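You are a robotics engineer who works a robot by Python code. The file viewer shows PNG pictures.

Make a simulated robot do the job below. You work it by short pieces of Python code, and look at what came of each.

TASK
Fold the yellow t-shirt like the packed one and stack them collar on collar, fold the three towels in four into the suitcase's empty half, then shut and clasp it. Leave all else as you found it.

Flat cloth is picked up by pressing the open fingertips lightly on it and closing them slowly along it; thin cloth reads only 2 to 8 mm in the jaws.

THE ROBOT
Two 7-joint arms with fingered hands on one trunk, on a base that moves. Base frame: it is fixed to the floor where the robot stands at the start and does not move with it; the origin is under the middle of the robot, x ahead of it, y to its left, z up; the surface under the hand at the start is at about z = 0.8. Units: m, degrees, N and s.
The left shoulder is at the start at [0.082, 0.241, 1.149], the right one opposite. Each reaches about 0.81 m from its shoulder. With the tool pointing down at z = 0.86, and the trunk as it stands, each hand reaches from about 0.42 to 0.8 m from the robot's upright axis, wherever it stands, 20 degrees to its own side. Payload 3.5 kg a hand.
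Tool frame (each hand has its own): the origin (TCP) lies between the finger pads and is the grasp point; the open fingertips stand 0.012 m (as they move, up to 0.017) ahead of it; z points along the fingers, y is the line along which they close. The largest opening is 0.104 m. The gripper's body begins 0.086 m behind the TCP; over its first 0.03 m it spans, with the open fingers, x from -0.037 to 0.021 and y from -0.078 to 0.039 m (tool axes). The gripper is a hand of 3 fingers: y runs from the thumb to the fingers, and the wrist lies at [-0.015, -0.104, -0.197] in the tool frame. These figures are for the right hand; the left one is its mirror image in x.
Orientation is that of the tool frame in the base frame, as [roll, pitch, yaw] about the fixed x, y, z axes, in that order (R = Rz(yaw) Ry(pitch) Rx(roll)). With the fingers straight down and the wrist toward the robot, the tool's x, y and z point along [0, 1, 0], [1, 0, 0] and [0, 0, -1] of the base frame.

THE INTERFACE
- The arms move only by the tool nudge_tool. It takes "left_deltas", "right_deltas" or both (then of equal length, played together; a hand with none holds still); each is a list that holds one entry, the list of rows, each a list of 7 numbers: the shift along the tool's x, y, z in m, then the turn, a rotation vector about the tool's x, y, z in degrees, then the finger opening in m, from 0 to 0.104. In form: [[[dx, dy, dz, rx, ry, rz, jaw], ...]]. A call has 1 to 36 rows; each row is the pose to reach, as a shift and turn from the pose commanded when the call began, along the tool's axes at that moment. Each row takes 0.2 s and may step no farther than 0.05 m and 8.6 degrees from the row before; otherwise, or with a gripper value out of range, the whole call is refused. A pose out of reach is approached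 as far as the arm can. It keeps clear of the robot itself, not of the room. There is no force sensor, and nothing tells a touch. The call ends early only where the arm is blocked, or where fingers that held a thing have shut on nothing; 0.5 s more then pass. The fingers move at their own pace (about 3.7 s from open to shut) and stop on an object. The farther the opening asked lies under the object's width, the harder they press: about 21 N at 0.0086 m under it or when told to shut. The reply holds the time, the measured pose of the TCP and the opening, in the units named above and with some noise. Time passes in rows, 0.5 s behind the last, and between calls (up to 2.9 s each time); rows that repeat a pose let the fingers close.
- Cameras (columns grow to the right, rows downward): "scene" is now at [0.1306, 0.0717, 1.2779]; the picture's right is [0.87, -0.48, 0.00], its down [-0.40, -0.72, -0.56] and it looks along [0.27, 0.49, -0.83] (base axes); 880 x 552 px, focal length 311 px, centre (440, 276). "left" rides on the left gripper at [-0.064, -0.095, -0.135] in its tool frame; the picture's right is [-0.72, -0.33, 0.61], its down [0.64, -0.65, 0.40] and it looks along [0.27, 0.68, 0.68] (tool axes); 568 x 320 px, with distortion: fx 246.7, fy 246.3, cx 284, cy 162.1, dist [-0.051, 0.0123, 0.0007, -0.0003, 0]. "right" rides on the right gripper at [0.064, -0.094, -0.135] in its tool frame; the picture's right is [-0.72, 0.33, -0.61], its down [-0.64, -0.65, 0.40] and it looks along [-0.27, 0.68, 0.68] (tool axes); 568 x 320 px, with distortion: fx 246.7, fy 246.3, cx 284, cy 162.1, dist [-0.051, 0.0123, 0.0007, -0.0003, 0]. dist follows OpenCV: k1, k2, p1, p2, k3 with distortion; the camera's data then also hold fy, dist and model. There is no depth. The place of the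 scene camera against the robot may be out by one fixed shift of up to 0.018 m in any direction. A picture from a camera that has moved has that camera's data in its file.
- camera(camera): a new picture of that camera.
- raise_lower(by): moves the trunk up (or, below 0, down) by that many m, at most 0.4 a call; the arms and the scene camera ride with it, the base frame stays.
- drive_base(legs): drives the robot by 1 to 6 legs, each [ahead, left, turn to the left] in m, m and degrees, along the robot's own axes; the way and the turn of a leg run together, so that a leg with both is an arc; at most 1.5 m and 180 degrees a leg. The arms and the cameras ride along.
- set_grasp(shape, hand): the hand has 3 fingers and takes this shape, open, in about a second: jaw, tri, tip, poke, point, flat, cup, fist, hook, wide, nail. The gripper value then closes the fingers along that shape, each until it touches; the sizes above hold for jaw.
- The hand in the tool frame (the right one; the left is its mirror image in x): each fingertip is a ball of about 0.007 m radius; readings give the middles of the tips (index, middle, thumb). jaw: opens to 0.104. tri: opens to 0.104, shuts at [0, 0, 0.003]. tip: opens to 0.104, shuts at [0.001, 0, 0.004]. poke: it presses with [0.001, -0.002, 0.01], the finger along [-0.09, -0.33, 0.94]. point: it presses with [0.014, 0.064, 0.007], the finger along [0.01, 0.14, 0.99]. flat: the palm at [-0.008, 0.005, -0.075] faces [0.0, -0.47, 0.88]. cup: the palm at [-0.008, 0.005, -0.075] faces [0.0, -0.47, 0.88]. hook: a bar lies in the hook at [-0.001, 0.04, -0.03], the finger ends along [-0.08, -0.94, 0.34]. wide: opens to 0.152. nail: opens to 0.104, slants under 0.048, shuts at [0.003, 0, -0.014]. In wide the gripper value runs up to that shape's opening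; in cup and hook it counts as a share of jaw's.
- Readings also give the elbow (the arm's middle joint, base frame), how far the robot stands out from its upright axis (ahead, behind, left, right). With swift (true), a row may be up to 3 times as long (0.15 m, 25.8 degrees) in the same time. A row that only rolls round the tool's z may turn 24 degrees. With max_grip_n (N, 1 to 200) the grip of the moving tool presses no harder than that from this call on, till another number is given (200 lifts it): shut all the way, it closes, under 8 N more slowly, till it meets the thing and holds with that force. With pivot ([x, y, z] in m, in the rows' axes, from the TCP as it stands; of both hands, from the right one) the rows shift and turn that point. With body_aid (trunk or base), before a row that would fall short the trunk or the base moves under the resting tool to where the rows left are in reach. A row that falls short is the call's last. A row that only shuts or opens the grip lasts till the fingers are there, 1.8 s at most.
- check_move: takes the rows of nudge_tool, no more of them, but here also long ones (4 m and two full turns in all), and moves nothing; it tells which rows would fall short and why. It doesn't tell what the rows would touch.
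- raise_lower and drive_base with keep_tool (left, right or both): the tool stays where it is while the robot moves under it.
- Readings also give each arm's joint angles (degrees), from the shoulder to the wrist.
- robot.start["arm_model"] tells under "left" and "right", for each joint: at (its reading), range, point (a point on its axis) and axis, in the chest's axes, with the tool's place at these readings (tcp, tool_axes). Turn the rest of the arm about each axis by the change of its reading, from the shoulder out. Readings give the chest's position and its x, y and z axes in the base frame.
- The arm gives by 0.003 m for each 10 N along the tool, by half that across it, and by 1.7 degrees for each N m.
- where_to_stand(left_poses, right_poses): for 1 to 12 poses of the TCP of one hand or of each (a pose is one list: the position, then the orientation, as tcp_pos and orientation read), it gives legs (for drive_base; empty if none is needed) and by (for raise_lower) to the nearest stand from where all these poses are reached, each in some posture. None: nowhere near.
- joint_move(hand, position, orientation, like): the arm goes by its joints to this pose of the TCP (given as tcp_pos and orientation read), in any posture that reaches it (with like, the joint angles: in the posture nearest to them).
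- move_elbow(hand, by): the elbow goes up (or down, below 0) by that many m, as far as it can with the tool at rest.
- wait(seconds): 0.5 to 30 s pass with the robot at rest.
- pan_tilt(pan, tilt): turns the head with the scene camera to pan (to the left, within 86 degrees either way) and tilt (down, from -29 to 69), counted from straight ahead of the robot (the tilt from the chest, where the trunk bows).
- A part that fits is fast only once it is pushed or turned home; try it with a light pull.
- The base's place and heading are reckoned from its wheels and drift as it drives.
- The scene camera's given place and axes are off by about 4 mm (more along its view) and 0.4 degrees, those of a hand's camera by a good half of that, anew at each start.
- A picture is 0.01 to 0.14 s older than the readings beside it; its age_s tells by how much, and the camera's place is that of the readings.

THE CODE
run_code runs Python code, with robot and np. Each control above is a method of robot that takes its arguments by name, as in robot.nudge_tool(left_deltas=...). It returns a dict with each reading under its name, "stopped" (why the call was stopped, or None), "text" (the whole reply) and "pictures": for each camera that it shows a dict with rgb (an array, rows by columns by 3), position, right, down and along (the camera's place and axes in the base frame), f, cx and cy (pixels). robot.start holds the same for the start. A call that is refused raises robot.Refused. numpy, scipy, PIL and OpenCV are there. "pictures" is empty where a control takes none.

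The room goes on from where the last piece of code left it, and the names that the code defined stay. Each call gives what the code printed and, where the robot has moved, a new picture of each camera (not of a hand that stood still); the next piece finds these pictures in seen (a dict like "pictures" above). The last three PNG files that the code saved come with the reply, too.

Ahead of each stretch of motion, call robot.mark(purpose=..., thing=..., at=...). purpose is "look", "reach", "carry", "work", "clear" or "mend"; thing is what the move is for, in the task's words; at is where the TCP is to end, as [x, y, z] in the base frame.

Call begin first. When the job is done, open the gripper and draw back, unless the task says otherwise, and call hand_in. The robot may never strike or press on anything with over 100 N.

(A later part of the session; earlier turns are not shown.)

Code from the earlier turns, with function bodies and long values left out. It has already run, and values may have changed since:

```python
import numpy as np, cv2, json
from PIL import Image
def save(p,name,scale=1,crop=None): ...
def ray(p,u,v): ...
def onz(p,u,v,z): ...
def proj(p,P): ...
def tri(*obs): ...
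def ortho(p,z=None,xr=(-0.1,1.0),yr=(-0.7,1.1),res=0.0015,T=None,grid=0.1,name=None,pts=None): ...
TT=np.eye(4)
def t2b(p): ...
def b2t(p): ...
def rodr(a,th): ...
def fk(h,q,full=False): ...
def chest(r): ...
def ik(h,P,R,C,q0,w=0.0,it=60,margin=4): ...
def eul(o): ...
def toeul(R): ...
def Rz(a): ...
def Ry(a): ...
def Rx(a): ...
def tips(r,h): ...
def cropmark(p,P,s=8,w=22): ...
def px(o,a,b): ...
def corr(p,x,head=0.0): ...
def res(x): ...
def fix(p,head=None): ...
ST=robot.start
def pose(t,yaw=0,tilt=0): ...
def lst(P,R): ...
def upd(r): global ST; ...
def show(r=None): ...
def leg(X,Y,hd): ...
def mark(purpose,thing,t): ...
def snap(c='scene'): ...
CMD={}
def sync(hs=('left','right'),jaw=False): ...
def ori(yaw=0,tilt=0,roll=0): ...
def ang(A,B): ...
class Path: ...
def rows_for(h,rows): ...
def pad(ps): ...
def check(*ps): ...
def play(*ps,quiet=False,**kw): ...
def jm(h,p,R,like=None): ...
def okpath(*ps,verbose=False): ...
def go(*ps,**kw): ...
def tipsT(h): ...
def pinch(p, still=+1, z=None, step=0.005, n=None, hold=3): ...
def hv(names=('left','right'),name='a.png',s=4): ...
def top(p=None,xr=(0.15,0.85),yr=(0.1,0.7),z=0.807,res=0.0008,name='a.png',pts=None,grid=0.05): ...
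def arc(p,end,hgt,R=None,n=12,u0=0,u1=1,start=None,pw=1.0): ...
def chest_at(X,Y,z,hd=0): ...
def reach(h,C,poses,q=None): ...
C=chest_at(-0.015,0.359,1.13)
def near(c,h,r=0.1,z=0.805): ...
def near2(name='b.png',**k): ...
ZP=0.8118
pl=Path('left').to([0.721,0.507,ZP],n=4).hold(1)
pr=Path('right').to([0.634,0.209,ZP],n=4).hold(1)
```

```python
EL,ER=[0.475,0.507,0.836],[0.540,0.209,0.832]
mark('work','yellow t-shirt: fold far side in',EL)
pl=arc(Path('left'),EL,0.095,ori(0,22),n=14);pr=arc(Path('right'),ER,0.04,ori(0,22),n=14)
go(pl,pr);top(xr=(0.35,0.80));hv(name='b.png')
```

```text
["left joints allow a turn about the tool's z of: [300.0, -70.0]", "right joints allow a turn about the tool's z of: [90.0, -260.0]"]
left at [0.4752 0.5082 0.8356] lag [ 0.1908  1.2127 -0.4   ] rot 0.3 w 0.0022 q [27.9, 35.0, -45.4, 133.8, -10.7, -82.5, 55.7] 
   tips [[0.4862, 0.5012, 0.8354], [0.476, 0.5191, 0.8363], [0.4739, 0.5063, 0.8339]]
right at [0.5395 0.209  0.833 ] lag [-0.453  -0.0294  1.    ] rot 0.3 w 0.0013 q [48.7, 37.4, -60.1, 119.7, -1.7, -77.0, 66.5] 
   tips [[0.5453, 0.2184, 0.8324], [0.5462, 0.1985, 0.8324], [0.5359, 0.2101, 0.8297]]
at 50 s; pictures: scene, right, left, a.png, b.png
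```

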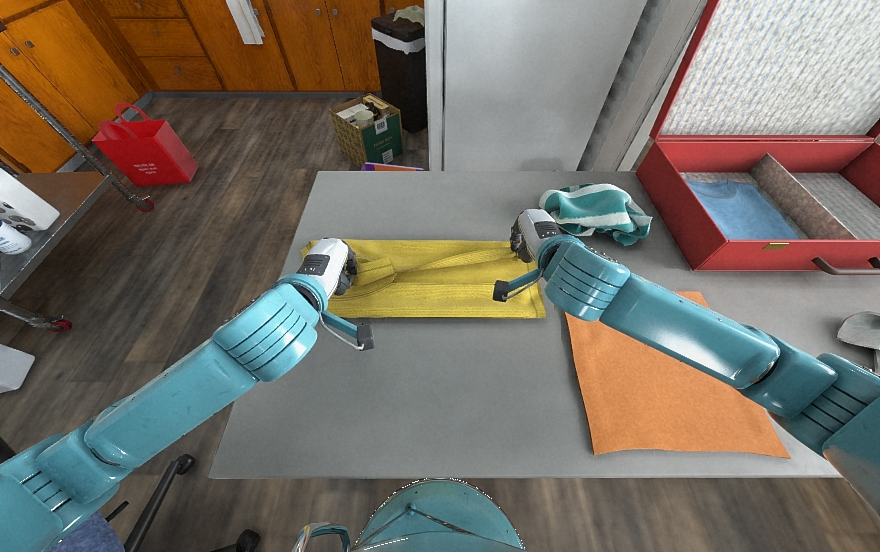

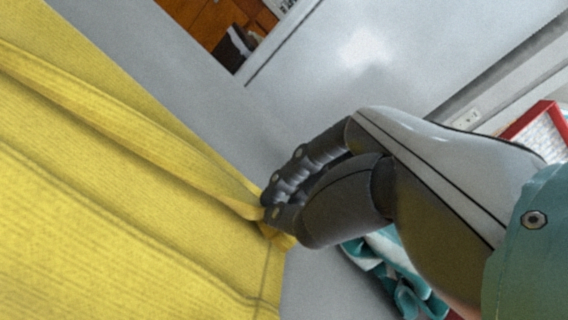

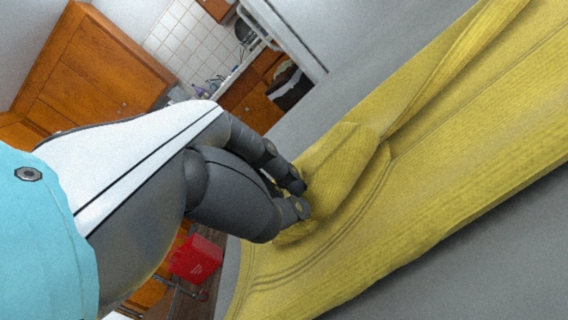

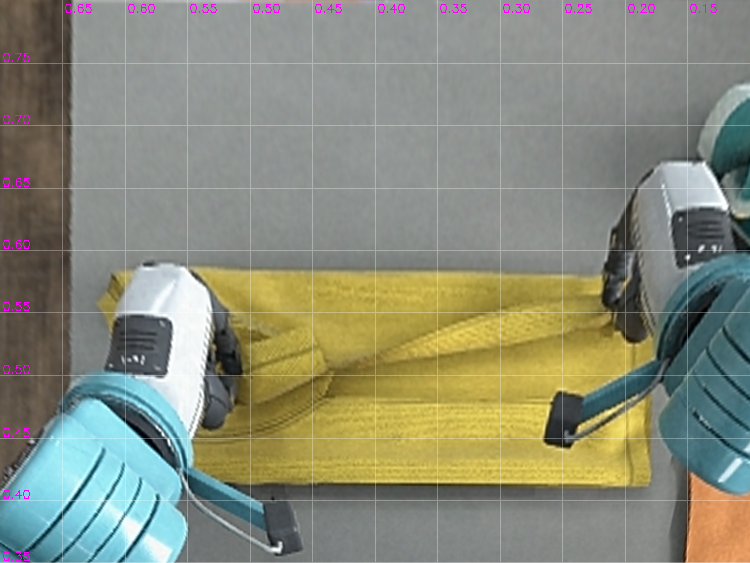

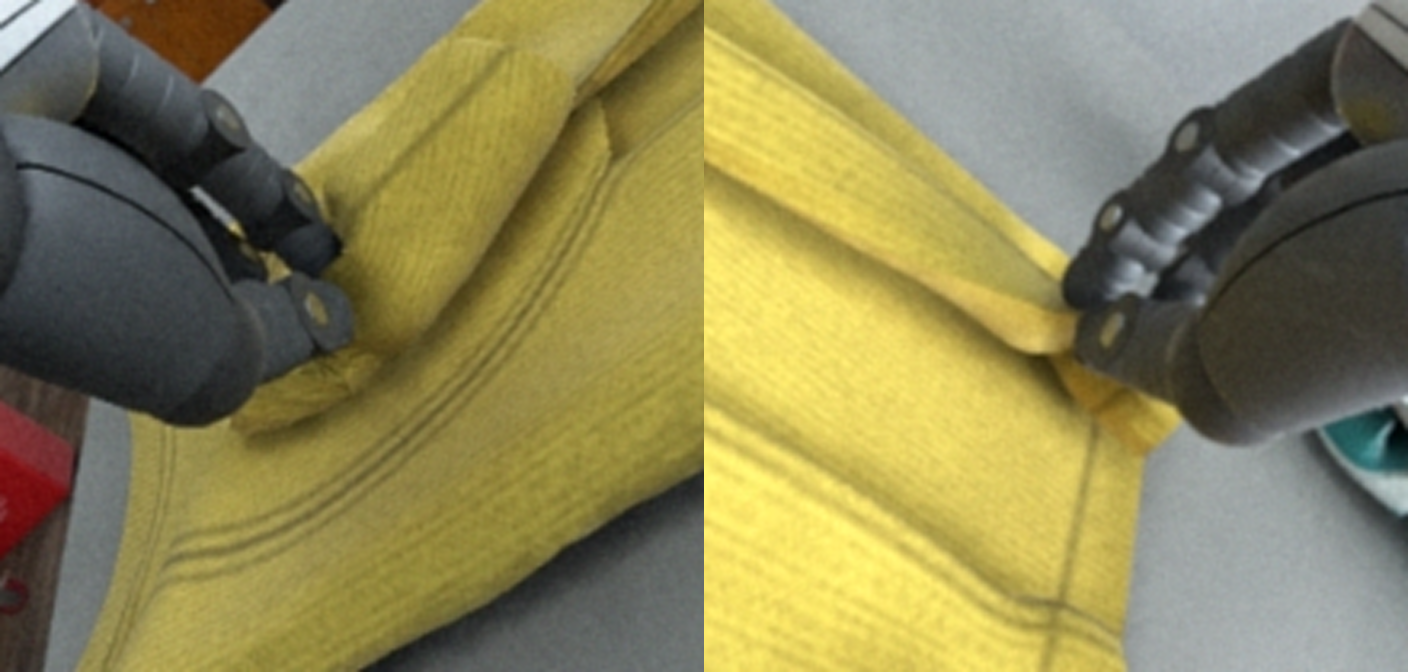

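```python
mark('clear','yellow t-shirt',[0.42,0.507,0.88])
pl=Path('left').by([0.007,0,0],n=1);pr=Path('right').by([0.01,0,0],n=1)
for p,dz in ((pl,-0.001),(pr,-0.001)):
    p0=p.last[0]
    for i,j in enumerate([0.014,0.02,0.026,0.032,0.036]): p.add(p0+[-0.003*(i+1),0,dz*(i+1)],ori(0,22-6*(i+1)),j)
pl.to([0.40,0.503,0.832],ori(0,-12),n=5,ease=False);pr.to([0.478,0.209,0.828],ori(0,-12),n=5,ease=False)
pl.to([0.43,0.56,0.89],ori(0,-25),via=[[0.40,0.51,0.855]],n=4);pr.to([0.47,0.15,0.89],ori(15,0),via=[[0.47,0.2,0.85]],n=4)
go(pl,pr);top(xr=(0.35,0.80));
```

```text
["left joints allow a turn about the tool's z of: [190.0, -140.0]", "right joints allow a turn about the tool's z of: [110.0, -210.0]"]
left at [0.431  0.5614 0.89  ] lag [1.0196 1.4078 0.    ] rot 0.4 w 0.035 q [62.1, 43.0, -44.8, 119.3, 60.6, -110.1, 56.5] 
   tips [[0.4523, 0.5548, 0.8762], [0.4525, 0.5724, 0.8763], [0.4061, 0.5618, 0.8982]]
right at [0.469  0.1499 0.8915] lag [-0.9812 -0.0943  1.5   ] rot 0.2 w 0.0365 q [54.8, 52.0, -44.3, 129.1, 45.9, -84.5, 43.7] 
   tips [[0.4925, 0.1621, 0.8876], [0.4954, 0.146, 0.8873], [0.4441, 0.1432, 0.8881]]
at 54 s; pictures: scene, right, left, a.png
```

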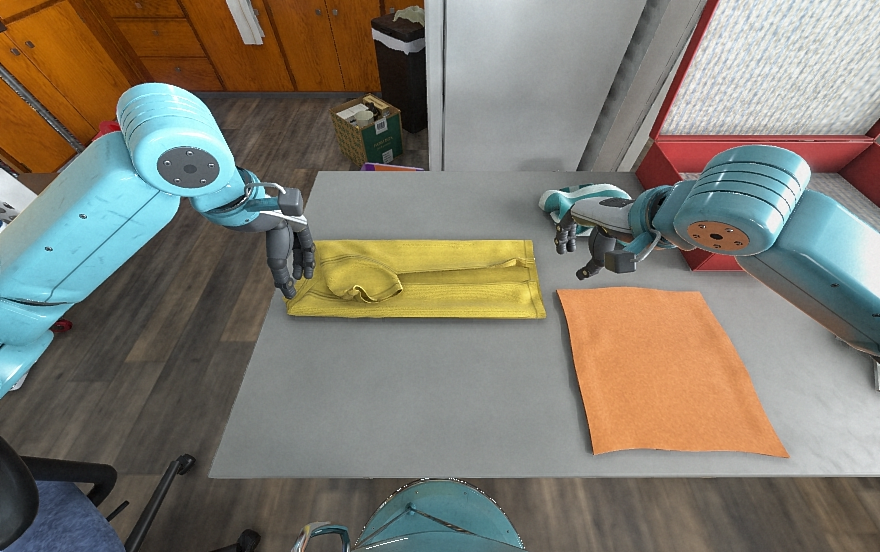

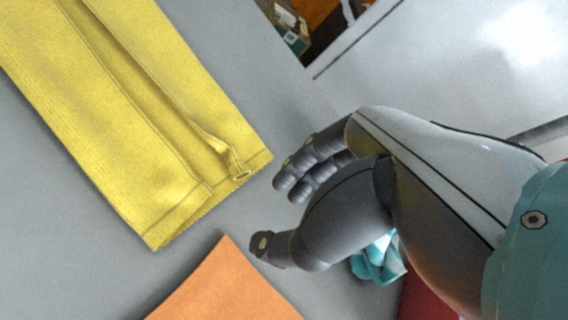

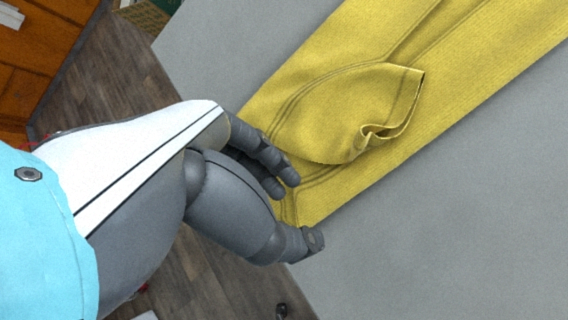

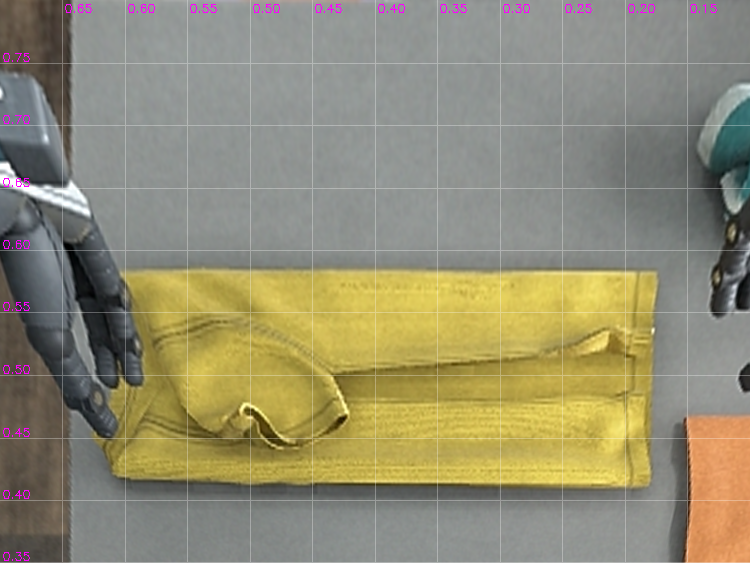

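```python
HL=snap('left');P=snap()
save(HL,'a.png',5,(240,40,450,240))
for o in [[(P,355,286),(HL,362,126)],[(P,403,288.5),(HL,424,71)]]:
    X,e=tri(*o);print(b2t(X),e)
C=chest(ST)
for yw in (90,80):
  reach('left',C,[([0.565,0.585,0.812],ori(-yw)),([0.565,0.4,0.93],ori(-yw)),([0.565,0.22,0.835],ori(-yw,0,0)),([0.565,0.22,0.835],ori(-yw,0,15))]);
  reach('right',C,[([0.435,0.585,0.812],ori(yw)),([0.435,0.4,0.93],ori(yw)),([0.435,0.22,0.835],ori(yw,15))]);
for yw in (90,75,60,45):
    pl=Path('left').to([0.565,0.585,0.83],ori(-yw),0.035,via=[[0.54,0.62,0.9]],n=16);pr=Path('right').to([0.435,0.585,0.83],ori(yw),0.035,via=[[0.44,0.45,0.9]],n=16)
    print(yw);okpath(pl,pr,verbose=True)
```

```text
[0.4532 0.49   0.845 ] [0.004205155241883792, 0.004205155241883621]
[0.4626 0.4175 0.8196] [0.0015159883677214445, 0.0015159883677214891]
left [0.565 0.585 0.812] [ 71.  37. -56.  63.  98. -80. -74.] err 0.000 elbow [0.31 0.76 1.02]
left [0.565 0.4   0.93 ] [ 88.  21. -66.  69.  97. -77. -46.] err 0.000 elbow [0.36 0.67 1.07]
left [0.565 0.22  0.835] [ 85. -17. -67.  23.  90. -65. -59.] err 0.000 elbow [0.35 0.48 1.06]
left [0.565 0.22  0.835] [ 81.  -3. -75.  58.  74. -54. -40.] err 0.000 elbow [0.36 0.55 1.03]
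right [0.435 0.585 0.812] [ 78. -17. -81.  56.  77. -55. -24.] err 0.000 elbow [0.33 0.23 1.02]
right [0.435 0.4   0.93 ] [ 88.  20. -74. 100.  88. -67. -14.] err 0.000 elbow [0.36 0.04 1.07]
right [0.435 0.22  0.835] [ 53.  49. -50. 104. 102. -63. -56.] err 0.000 elbow [ 0.23 -0.1   0.98]
left [0.565 0.585 0.812] [ 67.  40. -53.  70.  94. -74. -62.] err 0.000 elbow [0.29 0.77 1.01]
left [0.565 0.4   0.93 ] [ 86.  23. -65.  76.  91. -73. -33.] err 0.000 elbow [0.36 0.69 1.07]
left [0.565 0.22  0.835] [ 83. -10. -72.  41.  84. -59. -38.] err 0.000 elbow [0.36 0.52 1.05]
left [0.565 0.22  0.835] [ 81.  -2. -77.  63.  64. -53. -22.] err 0.000 elbow [0.36 0.55 1.03]
right [0.435 0.585 0.812] [ 77. -15. -82.  63.  67. -54.  -6.] err 0.000 elbow [0.34 0.22 1.02]
right [0.435 0.4   0.93 ] [ 88.  21. -75. 105.  80. -66.   0.] err 0.000 elbow [0.36 0.03 1.07]
right [0.435 0.22  0.835] [ 53.  54. -55. 111.  97. -51. -45.] err 0.000 elbow [ 0.21 -0.12  1.  ]
90
16 rows: every row is in reach
75
16 rows: every row is in reach
60
16 rows: every row is in reach
45
16 rows: every row is in reach
at 54 s; pictures: scene, a.png
```

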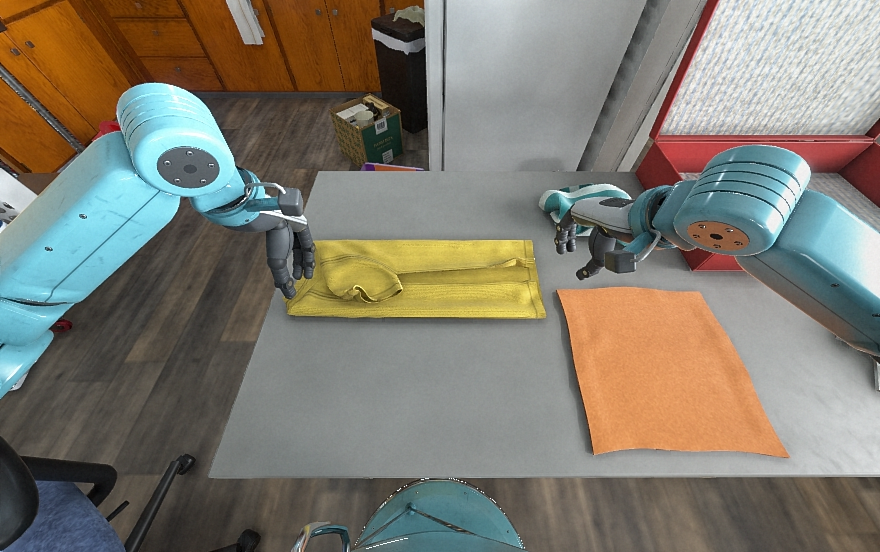

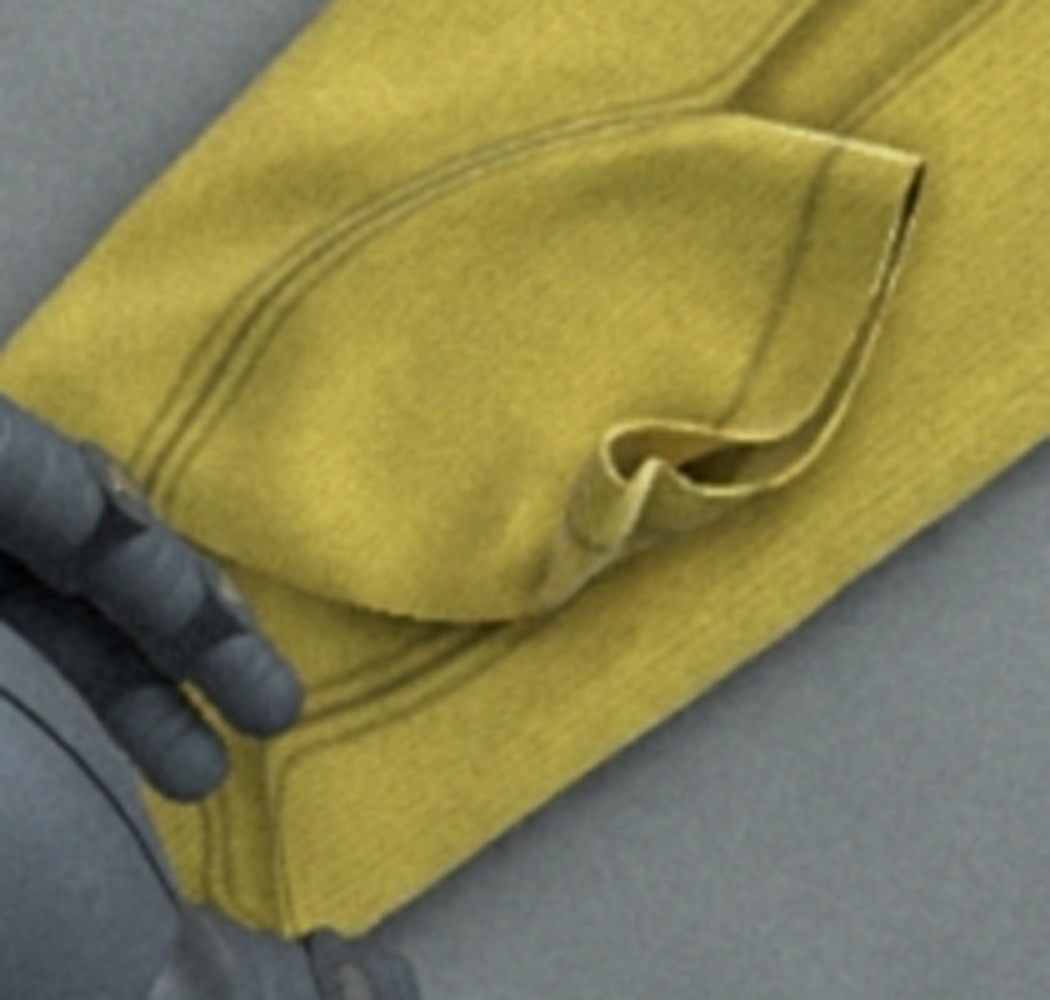

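```python
def blobs(h,p,R,jaw=0.03,elbow=None):
    s=1 if h=='right' else -1;g=jaw/2+0.007;L=[]
    def cap(a,b,r0,r1,n=5):
        for u in np.linspace(0,1,n): L.append(np.r_[np.array(a)*(1-u)+np.array(b)*u,r0*(1-u)+r1*u])
    cap([0.006,g,0.003],[0.008,g*0.5+0.028,-0.045],0.008,0.01,4);cap([-0.011,g,0.003],[-0.016,g*0.5+0.028,-0.045],0.008,0.01,4)
    cap([0.008,g*0.5+0.028,-0.045],[0.008,0.026,-0.092],0.01,0.014,4);cap([-0.016,g*0.5+0.028,-0.045],[-0.02,0.026,-0.092],0.01,0.014,4)
    cap([0,-g,0.003],[0,-g*0.6-0.022,-0.03],0.008,0.012,4);cap([0,-g*0.6-0.022,-0.03],[-0.003,-0.055,-0.1],0.013,0.023)
    cap([-0.008,0.005,-0.105],[-0.015,-0.065,-0.145],0.028,0.038)
    cap([-0.015,-0.104,-0.197],[-0.015,-0.104,-0.197],0.062,0.062,1)
    cap([0.0,-0.075,-0.15],[0.068,-0.101,-0.142],0.015,0.028,4)
    A=np.array(L);A[:,0]*=s;Rt=TT[:3,:3].T@R;W=np.c_[np.array(p)+A[:,:3]@Rt.T,A[:,3]]
    if elbow is not None:
        w=np.array(p)+Rt@np.array([-0.015*s,-0.104,-0.197]);W=np.vstack([W]+[np.r_[w*(1-u)+elbow*u,0.048] for u in np.linspace(0.15,1,7)])
    return W
def gap(A,B): return float((np.linalg.norm(A[:,None,:3]-B[None,:,:3],axis=2)-A[:,None,3]-B[None,:,3]).min())
def pathgap(pl,pr):
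    pad([pl,pr]);g=[gap(blobs('left',*a),blobs('right',*b)) for a,b in zip(pl.rows,pr.rows)];return round(min(g),3),int(np.argmin(g))
for yl,yr_,tl_,tr_,rl,rr in [(-90,90,0,0,0,0),(-80,80,0,0,0,0),(-90,90,-20,20,0,0),(-90,90,-15,15,10,-10),(-110,-70,0,0,0,0),(-115,-65,0,0,0,0),(-120,-60,0,0,0,0),(-100,0,0,0,0,0),(-90,0,0,0,0,0),(-110,-30,0,0,0,0),(-90,-45,0,0,0,0),(-90,45,0,0,0,0),(-45,45,0,0,0,0)]:
    print(yl,yr_,tl_,tr_,rl,rr,round(gap(blobs('left',[0.563,0.3,0.82],ori(yl,tl_,rl)),blobs('right',[0.435,0.3,0.82],ori(yr_,tr_,rr))),3))
a=ortho(HL,z=0.812,xr=(0.38,0.62),yr=(0.42,0.66),res=0.0004,T=TT,grid=0.02,name='a.png')
```

```text
-90 90 0 0 0 0 0.057
-80 80 0 0 0 0 0.042
-90 90 -20 20 0 0 0.057
-90 90 -15 15 10 -10 0.047
-110 -70 0 0 0 0 0.013
-115 -65 0 0 0 0 0.034
-120 -60 0 0 0 0 0.055
-100 0 0 0 0 0 0.057
-90 0 0 0 0 0 0.063
-110 -30 0 0 0 0 0.053
-90 -45 0 0 0 0 0.029
-90 45 0 0 0 0 0.061
-45 45 0 0 0 0 -0.011
at 54 s; pictures: a.png
```

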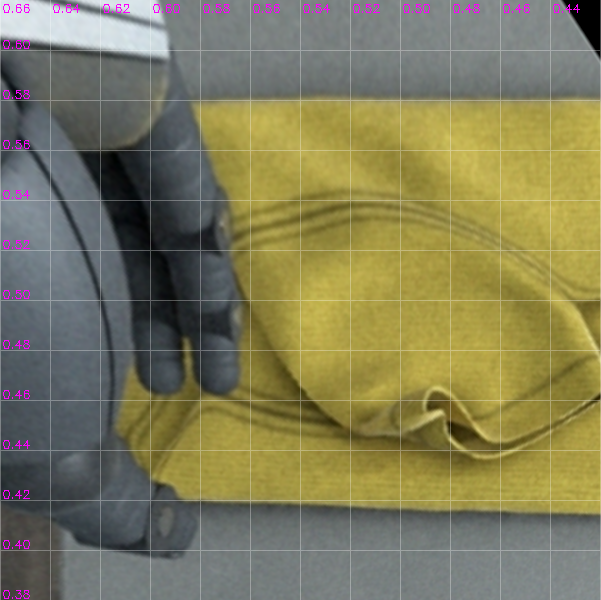

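```python
sync()
mark('work','yellow t-shirt: smooth the far sleeve',[0.425,0.51,0.836])
pl=Path('left').to([0.485,0.494,0.835],ori(0,-20),0.016,via=[[0.48,0.5,0.865]],n=5).to([0.422,0.508,0.837],n=5)
pl.to([0.565,0.582,0.845],ori(-90),0.036,via=[[0.425,0.52,0.865],[0.50,0.60,0.89],[0.56,0.59,0.875]],n=16)
pr=Path('right').hold(4).to([0.43,0.36,0.89],ori(80),0.036,n=12).to([0.432,0.582,0.845],ori(90),via=[[0.43,0.55,0.87]],n=10)
print(pathgap(pl,pr))
assert pathgap(pl,pr)[0]>0.02
go(pl,pr);top(xr=(0.35,0.70));near2()
```

```text
(0.059, 25)
["left joints allow a turn about the tool's z of: [40.0, -70.0]", "right joints allow a turn about the tool's z of: [70.0, -20.0]"]
left at [0.5642 0.5816 0.8454] lag [-0.7913 -0.4306  0.4   ] rot 0.4 w 0.0365 q [71.4, 37.0, -50.8, 66.4, 95.3, -84.2, -69.5] 
   tips [[0.5578, 0.5563, 0.842], [0.5754, 0.5564, 0.8422], [0.5643, 0.6077, 0.8422]]
right at [0.4314 0.5819 0.8443] lag [-0.6086 -0.0946 -0.7   ] rot 0.3 w 0.0365 q [83.8, -14.5, -84.3, 61.4, 82.1, -55.1, -19.2] 
   tips [[0.4255, 0.6077, 0.8405], [0.4418, 0.6065, 0.8402], [0.4316, 0.5561, 0.8408]]
at 60 s; pictures: scene, right, left, a.png, b.png
```

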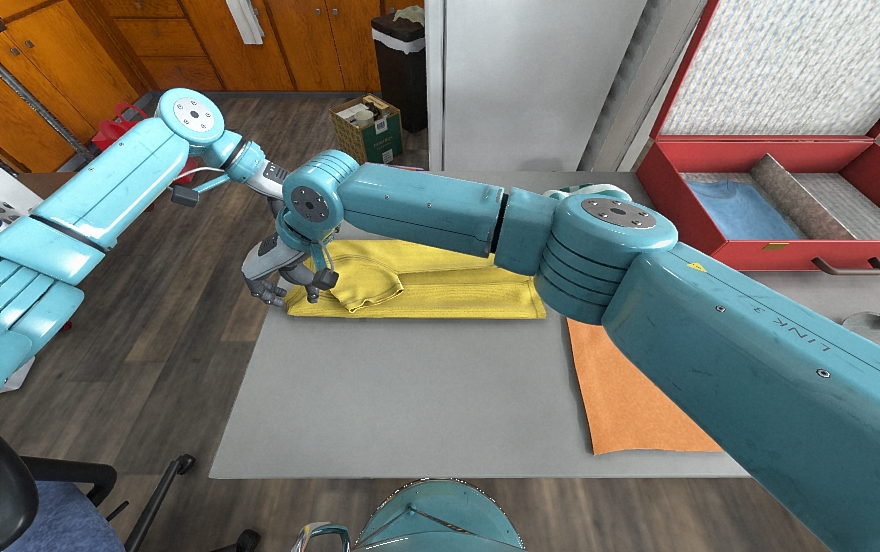

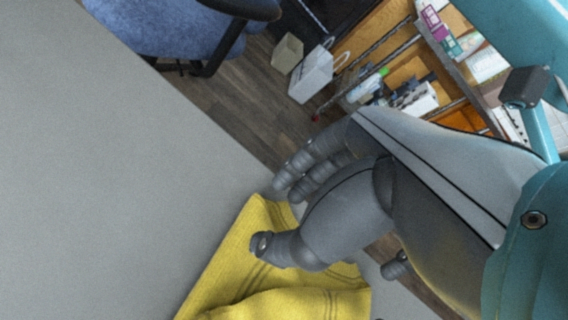

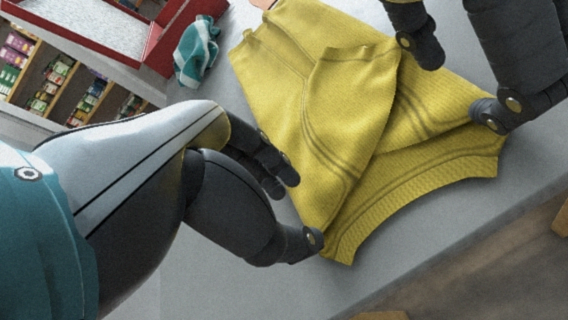

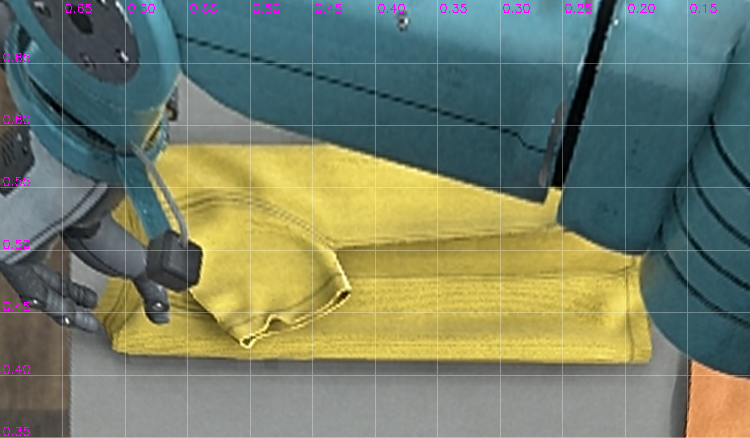

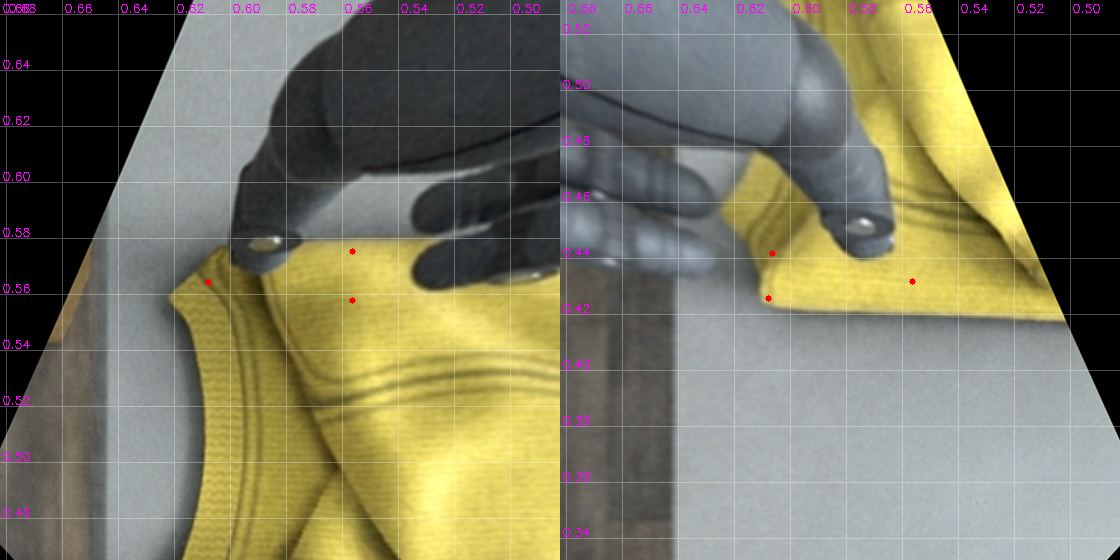

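```python
sync()
mark('reach','yellow t-shirt shoulders',[0.56,0.573,0.8125])
pl=Path('left').to([0.560,0.573,0.8125],n=5).hold(1);pr=Path('right').to([0.437,0.573,0.8125],n=5).hold(1)
pinch(pl,1,n=7);pinch(pr,-1,n=7);print(pathgap(pl,pr))
go(pl,pr);hv()
```

```text
(0.055, 12)
["left joints allow a turn about the tool's z of: [40.0, -70.0]", "right joints allow a turn about the tool's z of: [80.0, -30.0]"]
left at [0.5605 0.5585 0.8143] lag [0.3996 0.9922 1.8   ] rot 0.2 w 0.0102 q [68.1, 34.7, -51.5, 66.9, 93.0, -80.3, -69.0] 
   tips [[0.5545, 0.5472, 0.8112], [0.5701, 0.549, 0.8119], [0.5589, 0.5625, 0.8146]]
right at [0.4368 0.5583 0.8141] lag [-0.2909  0.8057  1.6   ] rot 0.1 w 0.0109 q [80.2, -10.2, -85.0, 64.3, 80.5, -53.3, -21.3] 
   tips [[0.4314, 0.5696, 0.8111], [0.449, 0.5688, 0.8122], [0.4355, 0.5533, 0.8141]]
at 63 s; pictures: scene, right, left, a.png
```

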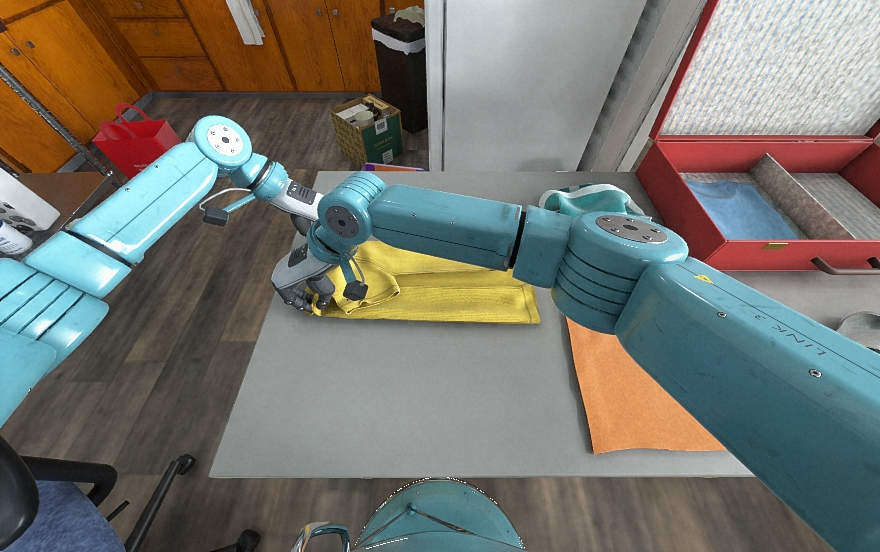

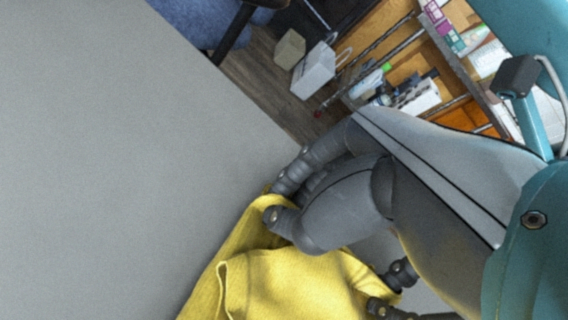

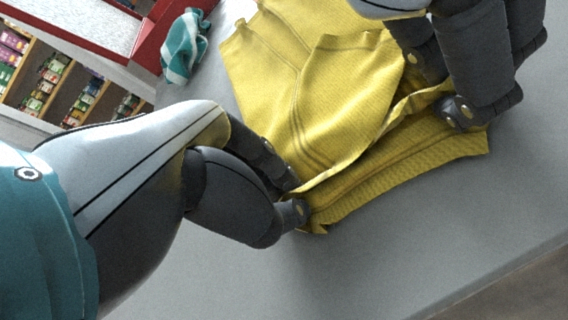

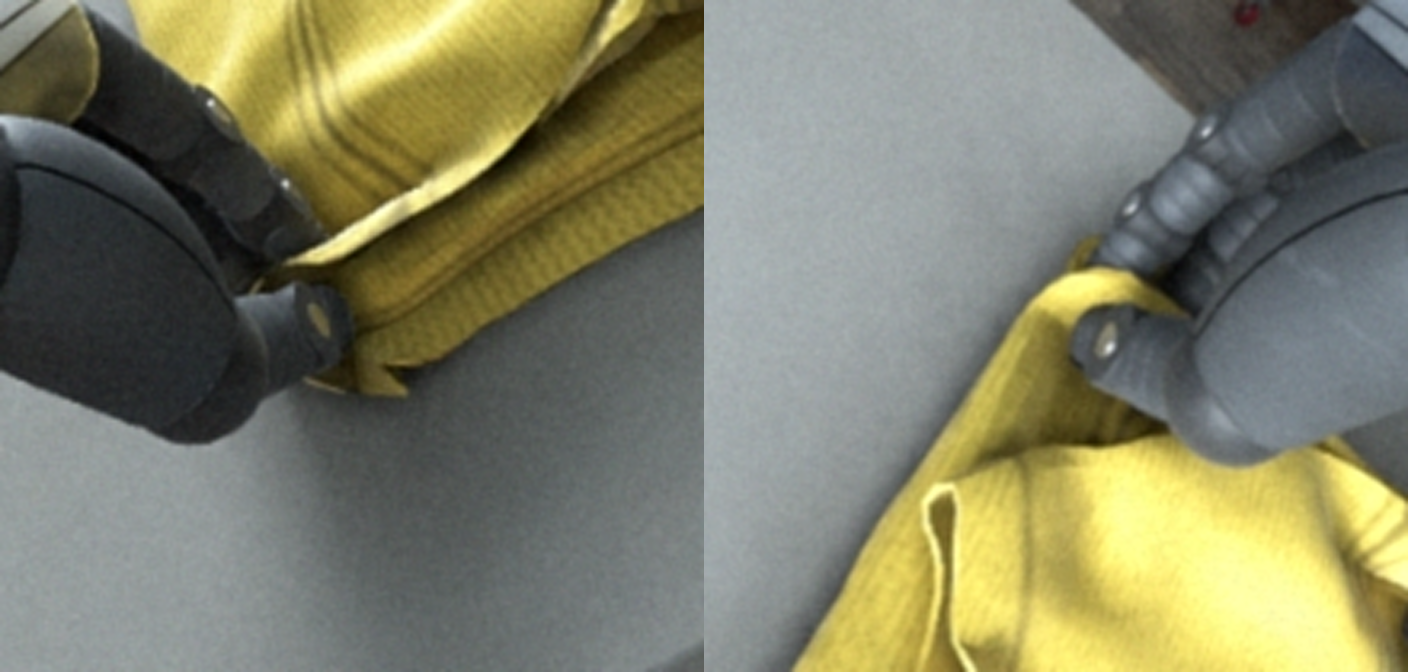

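```python
P=snap();print(b2t(onz(P,540.5,323,0.806)),b2t(onz(P,420,321.5,0.808)))
EL,ER=[0.552,0.250,0.845],[0.429,0.250,0.845]
mark('work','yellow t-shirt: fold collar half over the hem',EL)
pl=arc(Path('left'),EL,0.115,ori(-90,-8,10),n=18);pr=arc(Path('right'),ER,0.115,ori(90,20,-5),n=18)
print(pathgap(pl,pr))
go(pl,pr);top(xr=(0.3,0.70));
```

```text
[0.4016 0.191  0.806 ] [0.4042 0.388  0.808 ]
(0.055, 0)
["left joints allow a turn about the tool's z of: [20.0, -90.0]", "right joints allow a turn about the tool's z of: [20.0, -150.0]"]
left at [0.5516 0.2511 0.8438] lag [-0.3534  1.1015 -1.2   ] rot 0.4 w 0.0078 q [83.6, -2.9, -75.0, 58.6, 74.9, -64.7, -36.7] 
   tips [[0.5465, 0.2409, 0.8371], [0.5616, 0.2424, 0.8422], [0.5509, 0.2555, 0.8437]]
right at [0.4287 0.2497 0.8467] lag [-0.346  -0.2525  1.7   ] rot 0.5 w 0.005 q [62.6, 54.3, -66.9, 110.5, 107.7, -45.1, -57.4] 
   tips [[0.42, 0.2594, 0.8448], [0.4385, 0.2589, 0.8473], [0.427, 0.2449, 0.8425]]
at 67 s; pictures: scene, right, left, a.png
```

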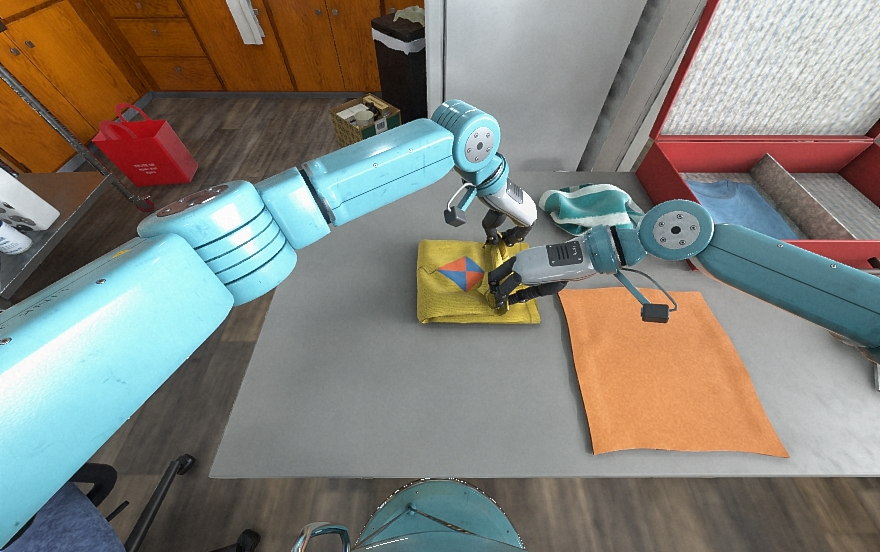

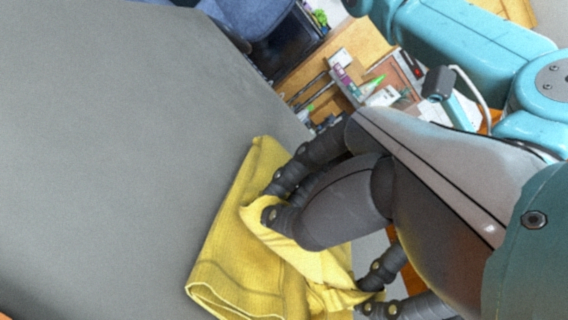

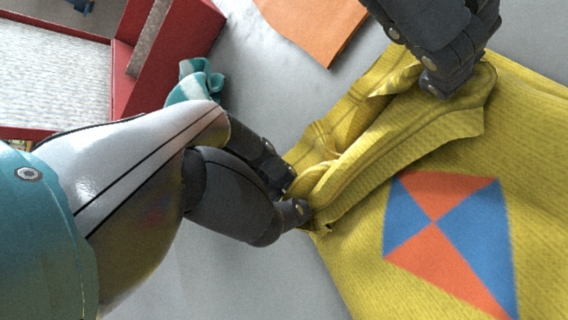

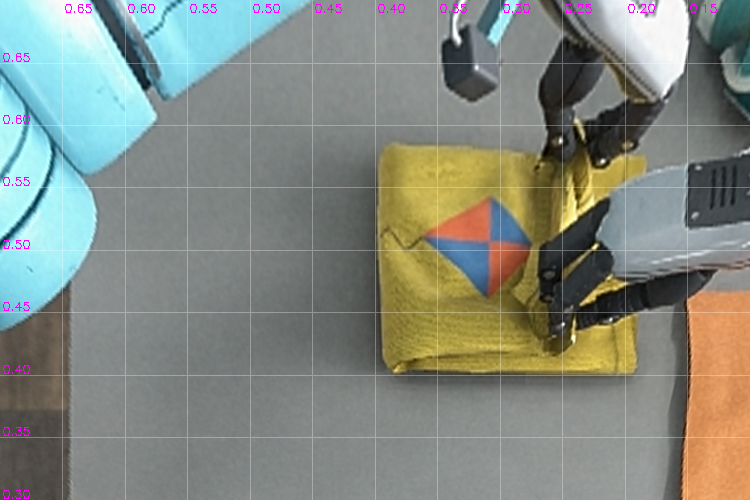

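```python
mark('clear','yellow t-shirt',[0.55,0.17,0.89])
pl=Path('left');pr=Path('right')
for i,j in enumerate([0.016,0.022,0.028,0.034,0.04]):
    u=(i+1)/5
    pl.add([0.552,0.25-0.008*u,0.845-0.008*u],ori(-90,-8+18*u,10),j)
    pr.add([0.429,0.25-0.008*u,0.845-0.008*u],ori(90,20-30*u,-5),j)
pl.to([0.552,0.158,0.834],ori(-90,12,12),n=7,ease=False);pr.to([0.429,0.158,0.834],ori(90,-12,-5),n=7,ease=False)
pl.to([0.555,0.20,0.90],ori(-90,5,8),via=[[0.553,0.155,0.86]],n=5);pr.to([0.42,0.17,0.90],ori(70,-5,0),via=[[0.428,0.155,0.86]],n=5)
print(pathgap(pl,pr))
go(pl,pr);top(xr=(0.3,0.70));
```

```text
(0.041, 11)
["left joints allow a turn about the tool's z of: [20.0, -110.0]", "right joints allow a turn about the tool's z of: [150.0, -130.0]"]
left at [0.5549 0.2007 0.8982] lag [-0.0758  0.6723 -1.8   ] rot 0.3 w 0.041 q [93.5, -3.9, -85.4, 54.4, 99.9, -51.1, -40.7] 
   tips [[0.5492, 0.1734, 0.8956], [0.5659, 0.1738, 0.898], [0.5553, 0.2283, 0.8922]]
right at [0.419  0.1701 0.9019] lag [-0.9519  0.1329  1.9   ] rot 0.3 w 0.0397 q [82.8, 61.2, -72.6, 122.0, 89.7, -64.5, -12.6] 
   tips [[0.4232, 0.1973, 0.8957], [0.4381, 0.1919, 0.895], [0.4088, 0.1448, 0.9008]]
at 71 s; pictures: scene, right, left, a.png
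```

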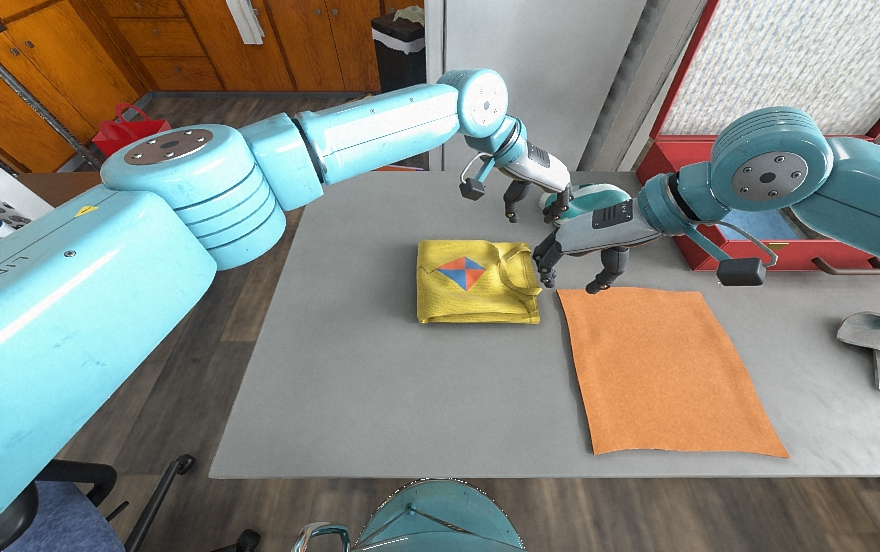

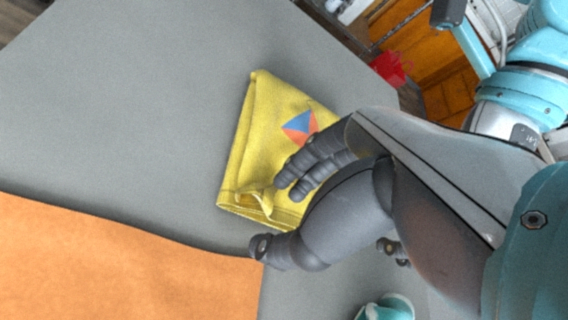

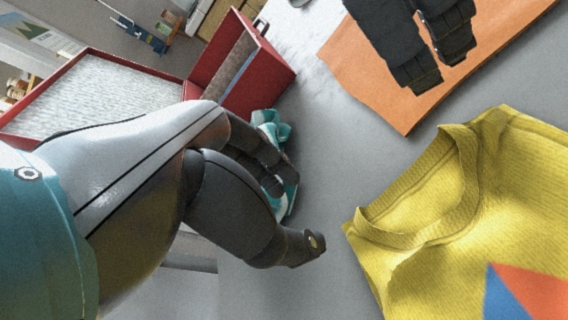

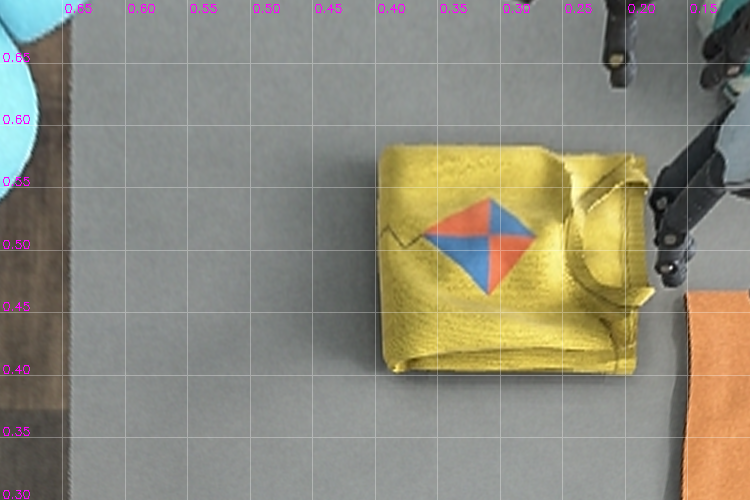

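```python
RL0,RR0=ori(-108,0,-6),ori(-68,0,6)
print(gap(blobs('left',[0.555,0.22,0.82],RL0),blobs('right',[0.43,0.22,0.82],RR0)))
for (X,Y,z,hd) in [(-0.015,0.15,1.134,0),(-0.015,0.22,1.134,-12),(-0.015,0.05,1.134,0)]:
    C=chest_at(X,Y,z,hd);print(X,Y,z,hd)
    reach('left',C,[([0.555,0.22,0.815],RL0),([0.555,0.33,0.97],ori(-108,15,-6)),([0.53,0.25,1.05],ori(-60,25,-6)),([0.50,0.2,1.08],ori(-18,25,-6))]);
    reach('right',C,[([0.43,0.22,0.815],RR0),([0.43,0.33,0.97],ori(-68,15,6)),([0.44,0.16,1.05],ori(-20,25,6)),([0.50,0.075,1.08],ori(22,25,6))],q=[60,30,-60,110,0,-80,100]);
```

```text
0.03890992194234505
-0.015 0.15 1.134 0
left [0.555 0.22  0.815] [ 81.   9. -67.  39. 100. -87. -81.] err 0.000 elbow [0.36 0.41 1.04]
left [0.555 0.33  0.97 ] [  92.   24.  -62.   39.  119. -105.  -83.] err 0.000 elbow [0.36 0.49 1.1 ]
left [0.53 0.25 1.05] [ 78.  47. -49. 104.  97. -56. -11.] err 0.000 elbow [0.29 0.59 1.06]
left [0.5  0.2  1.08] [103.  39. -74. 130.  45. -77.  75.] err 0.000 elbow [0.32 0.56 1.15]
right [0.43  0.22  0.815] [  29.  -19.  -50.   88.  -38. -111.  104.] err 0.085 elbow [0.18 0.03 0.87]
right [0.43 0.33 0.97] [  35.  -19.  -56.  101.  -49. -111.   87.] err 0.223 elbow [0.2  0.03 0.88]
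right [0.44 0.16 1.05] [  40.  -19.  -52.  126.  -52. -111.   35.] err 0.046 elbow [0.23 0.03 0.9 ]
right [0.5   0.075 1.08 ] [ 87.  42. -56. 131.  47. -79.  60.] err 0.000 elbow [ 0.31 -0.27  1.09]
-0.015 0.22 1.134 -12
left [0.555 0.22  0.815] [ 76.  25. -66.  61. 100. -79. -66.] err 0.000 elbow [0.4  0.48 1.02]
left [0.555 0.33  0.97 ] [ 82.  43. -55.  68. 121. -94. -68.] err 0.000 elbow [0.39 0.57 1.07]
left [0.53 0.25 1.05] [ 79.  59. -52. 117.  88. -49.   6.] err 0.000 elbow [0.34 0.64 1.08]
left [0.5  0.2  1.08] [112.  42. -82. 135.  45. -86.  89.] err 0.000 elbow [0.39 0.56 1.18]
right [0.43  0.22  0.815] [  32.  -19.  -55.   88.  -34. -111.   98.] err 0.068 elbow [0.16 0.06 0.88]
right [0.43 0.33 0.97] [  33.  -19.  -64.  103.  -48. -111.   85.] err 0.203 elbow [0.16 0.06 0.88]
right [0.44 0.16 1.05] [  44.  -19.  -51.  125.  -39. -111.   33.] err 0.031 elbow [0.21 0.05 0.91]
right [0.5   0.075 1.08 ] [ 81.  33. -49. 121.  52. -73.  42.] err 0.000 elbow [ 0.24 -0.23  1.06]
-0.015 0.05 1.134 0
left [0.555 0.22  0.815] [ 81.  21. -68.  44. 104. -91. -88.] err 0.000 elbow [0.35 0.38 1.04]
left [0.555 0.33  0.97 ] [ 105.   26. -116.   20.  160. -111. -107.] err 0.005 elbow [0.36 0.4  1.14]
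left [0.53 0.25 1.05] [ 78.  60. -49.  99. 115. -59. -29.] err 0.000 elbow [0.24 0.54 1.08]
left [0.5  0.2  1.08] [ 94.  59. -63. 134.  53. -68.  61.] err 0.000 elbow [0.25 0.54 1.12]
right [0.43  0.22  0.815] [  83.  -19.  -94.   72.   54. -111.  158.] err 0.074 elbow [ 0.34 -0.07  1.04]
right [0.43 0.33 0.97] [ 112.  -19.  -92.   79.   76. -111.  157.] err 0.201 elbow [ 0.35 -0.07  1.18]
right [0.44 0.16 1.05] [ 136.  -18. -102.   98.   71. -102.  132.] err 0.000 elbow [ 0.31 -0.07  1.28]
right [0.5   0.075 1.08 ] [109.  27. -82. 122.  44. -75.  81.] err 0.000 elbow [ 0.35 -0.3   1.18]
at 71 s; pictures: none, as the robot has not moved
```

```python
for (X,Y,z,hd) in [(-0.03,0.42,1.134,-35),(-0.03,0.36,1.134,-35),(-0.03,0.45,1.2,-42)]:
    C=chest_at(X,Y,z,hd);print(X,Y,z,hd)
    reach('left',C,[([0.555,0.22,0.815],RL0),([0.555,0.32,0.97],ori(-108,20,-6)),([0.53,0.25,1.05],ori(-80,25,-6)),([0.48,0.16,1.08],ori(-53,25,-6))]);
    reach('right',C,[([0.43,0.22,0.815],ori(-62,0,6)),([0.43,0.32,0.97],ori(-62,20,6)),([0.42,0.19,1.05],ori(-34,25,6)),([0.41,0.06,1.08],ori(-7,25,6))],q=[60,30,-60,110,0,-80,100]);
```

```text
-0.03 0.42 1.134 -35
left [0.555 0.22  0.815] [ 73.  32. -61.  64.  95. -71. -51.] err 0.000 elbow [0.46 0.54 1.02]
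left [0.555 0.32  0.97 ] [ 63.  52. -33.  84. 113. -81. -51.] err 0.000 elbow [0.45 0.65 1.03]
left [0.53 0.25 1.05] [ 69.  56. -37. 110.  88. -57.  -1.] err 0.000 elbow [0.46 0.67 1.05]
left [0.48 0.16 1.08] [ 94.  41. -65. 121.  46. -72.  61.] err 0.000 elbow [0.48 0.57 1.11]
right [0.43  0.22  0.815] [  79.   -9.  -91.   82.   33. -102.  117.] err 0.000 elbow [0.17 0.08 1.02]
right [0.43 0.32 0.97] [ 109.  -19.  -96.   93.   52. -111.  131.] err 0.062 elbow [0.2  0.12 1.17]
right [0.42 0.19 1.05] [121.   5. -96. 115.  46. -93. 111.] err 0.000 elbow [0.14 0.01 1.23]
right [0.41 0.06 1.08] [102.  40. -75. 116.  53. -59.  57.] err 0.000 elbow [ 0.01 -0.11  1.14]
-0.03 0.36 1.134 -35
left [0.555 0.22  0.815] [ 70.  43. -61.  74.  99. -70. -51.] err 0.000 elbow [0.46 0.54 1.02]
left [0.555 0.32  0.97 ] [ 56.  60. -26.  87. 118. -83. -54.] err 0.000 elbow [0.44 0.64 1.03]
left [0.53 0.25 1.05] [ 57.  64. -24. 114.  96. -58.  -7.] err 0.000 elbow [0.43 0.66 1.05]
left [0.48 0.16 1.08] [ 90.  52. -59. 130.  50. -72.  59.] err 0.000 elbow [0.48 0.57 1.11]
right [0.43  0.22  0.815] [  76.  -19.  -90.   75.   30. -105.  118.] err 0.000 elbow [0.18 0.07 1.01]
right [0.43 0.32 0.97] [ 107.  -19.  -93.   96.   50. -111.  131.] err 0.107 elbow [0.2  0.06 1.16]
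right [0.42 0.19 1.05] [125.  -6. -97. 110.  51. -95. 117.] err 0.000 elbow [0.16 0.   1.25]
right [0.41 0.06 1.08] [105.  33. -77. 120.  47. -66.  68.] err 0.000 elbow [ 0.05 -0.16  1.15]
-0.03 0.45 1.2 -42
left [0.555 0.22  0.815] [ 64.  30. -55.  51.  93. -67. -60.] err 0.000 elbow [0.45 0.52 1.06]
left [0.555 0.32  0.97 ] [ 47.  52. -24.  82. 109. -77. -57.] err 0.000 elbow [0.44 0.66 1.06]
left [0.53 0.25 1.05] [ 48.  57. -28. 110.  81. -52.  -4.] err 0.000 elbow [0.45 0.68 1.08]
left [0.48 0.16 1.08] [ 71.  42. -54. 120.  32. -73.  56.] err 0.000 elbow [0.47 0.57 1.1 ]
right [0.43  0.22  0.815] [ 61. -17. -82.  62.  13. -88. 100.] err 0.000 elbow [0.11 0.16 1.03]
right [0.43 0.32 0.97] [  76.  -19.  -89.   85.   15. -111.  108.] err 0.067 elbow [0.14 0.14 1.1 ]
right [0.42 0.19 1.05] [ 93.   3. -89. 107.  24. -91.  94.] err 0.000 elbow [0.09 0.03 1.17]
right [0.41 0.06 1.08] [ 88.  31. -74. 102.  49. -49.  45.] err 0.000 elbow [-0.02 -0.05  1.16]
at 71 s; pictures: none, as the robot has not moved
```

```python
mark('reach','folded yellow t-shirt shoulders',[0.553,0.217,0.84])
upd(robot.drive_base(legs=[leg(-0.015,0.17,0)],keep_tool='both'));show();sync()
RL0,RR0=ori(-98,0,0),ori(-10,0,0)
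pl=Path('left').hold(5).to([0.553,0.217,0.85],RL0,0.042,n=9);pr=Path('right').to([0.428,0.228,0.85],RR0,0.042,via=[[0.42,0.215,0.885]],n=14)
print(pathgap(pl,pr));assert pathgap(pl,pr)[0]>0.02
go(pl,pr);top(xr=(0.3,0.70));near2(z=0.812)
```

```text
left t [0.5551 0.1999 0.8983] o [175.3, -8.0, 23.7] w 0.041 q [90.3, 27.9, -81.4, 81.2, 102.7, -55.4, -46.8]
right t [0.4193 0.1702 0.9014] o [-174.7, 0.0, -176.9] w 0.0397 q [87.6, 27.4, -79.3, 113.7, 72.5, -68.1, 15.4]
t= 75.7 base [-0.0155  0.1639] 23.1 chest [0.0554 0.1672 1.1339] pitch 11.1 [-0.228, 0.526] [0.61, 0.24, 0.43, 0.42]
(0.051, 6)
["left joints allow a turn about the tool's z of: [30.0, -190.0]", "right joints allow a turn about the tool's z of: [80.0, -190.0]"]
left at [0.5525 0.2164 0.8504] lag [-0.5058 -0.6145  0.4   ] rot 0.3 w 0.0422 q [87.4, 20.5, -81.4, 64.2, 109.0, -68.0, -62.3] 
   tips [[0.5423, 0.1903, 0.8467], [0.5595, 0.1875, 0.8456], [0.5559, 0.2452, 0.8463]]
right at [0.4282 0.2278 0.85  ] lag [ 0.1929 -0.234  -0.    ] rot 0.1 w 0.0411 q [82.8, 0.1, -90.4, 104.3, 36.8, -107.4, 106.9] 
   tips [[0.4569, 0.229, 0.8463], [0.4538, 0.2117, 0.8457], [0.3991, 0.2325, 0.8465]]
at 80 s; pictures: scene, right, left, a.png, b.png
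```

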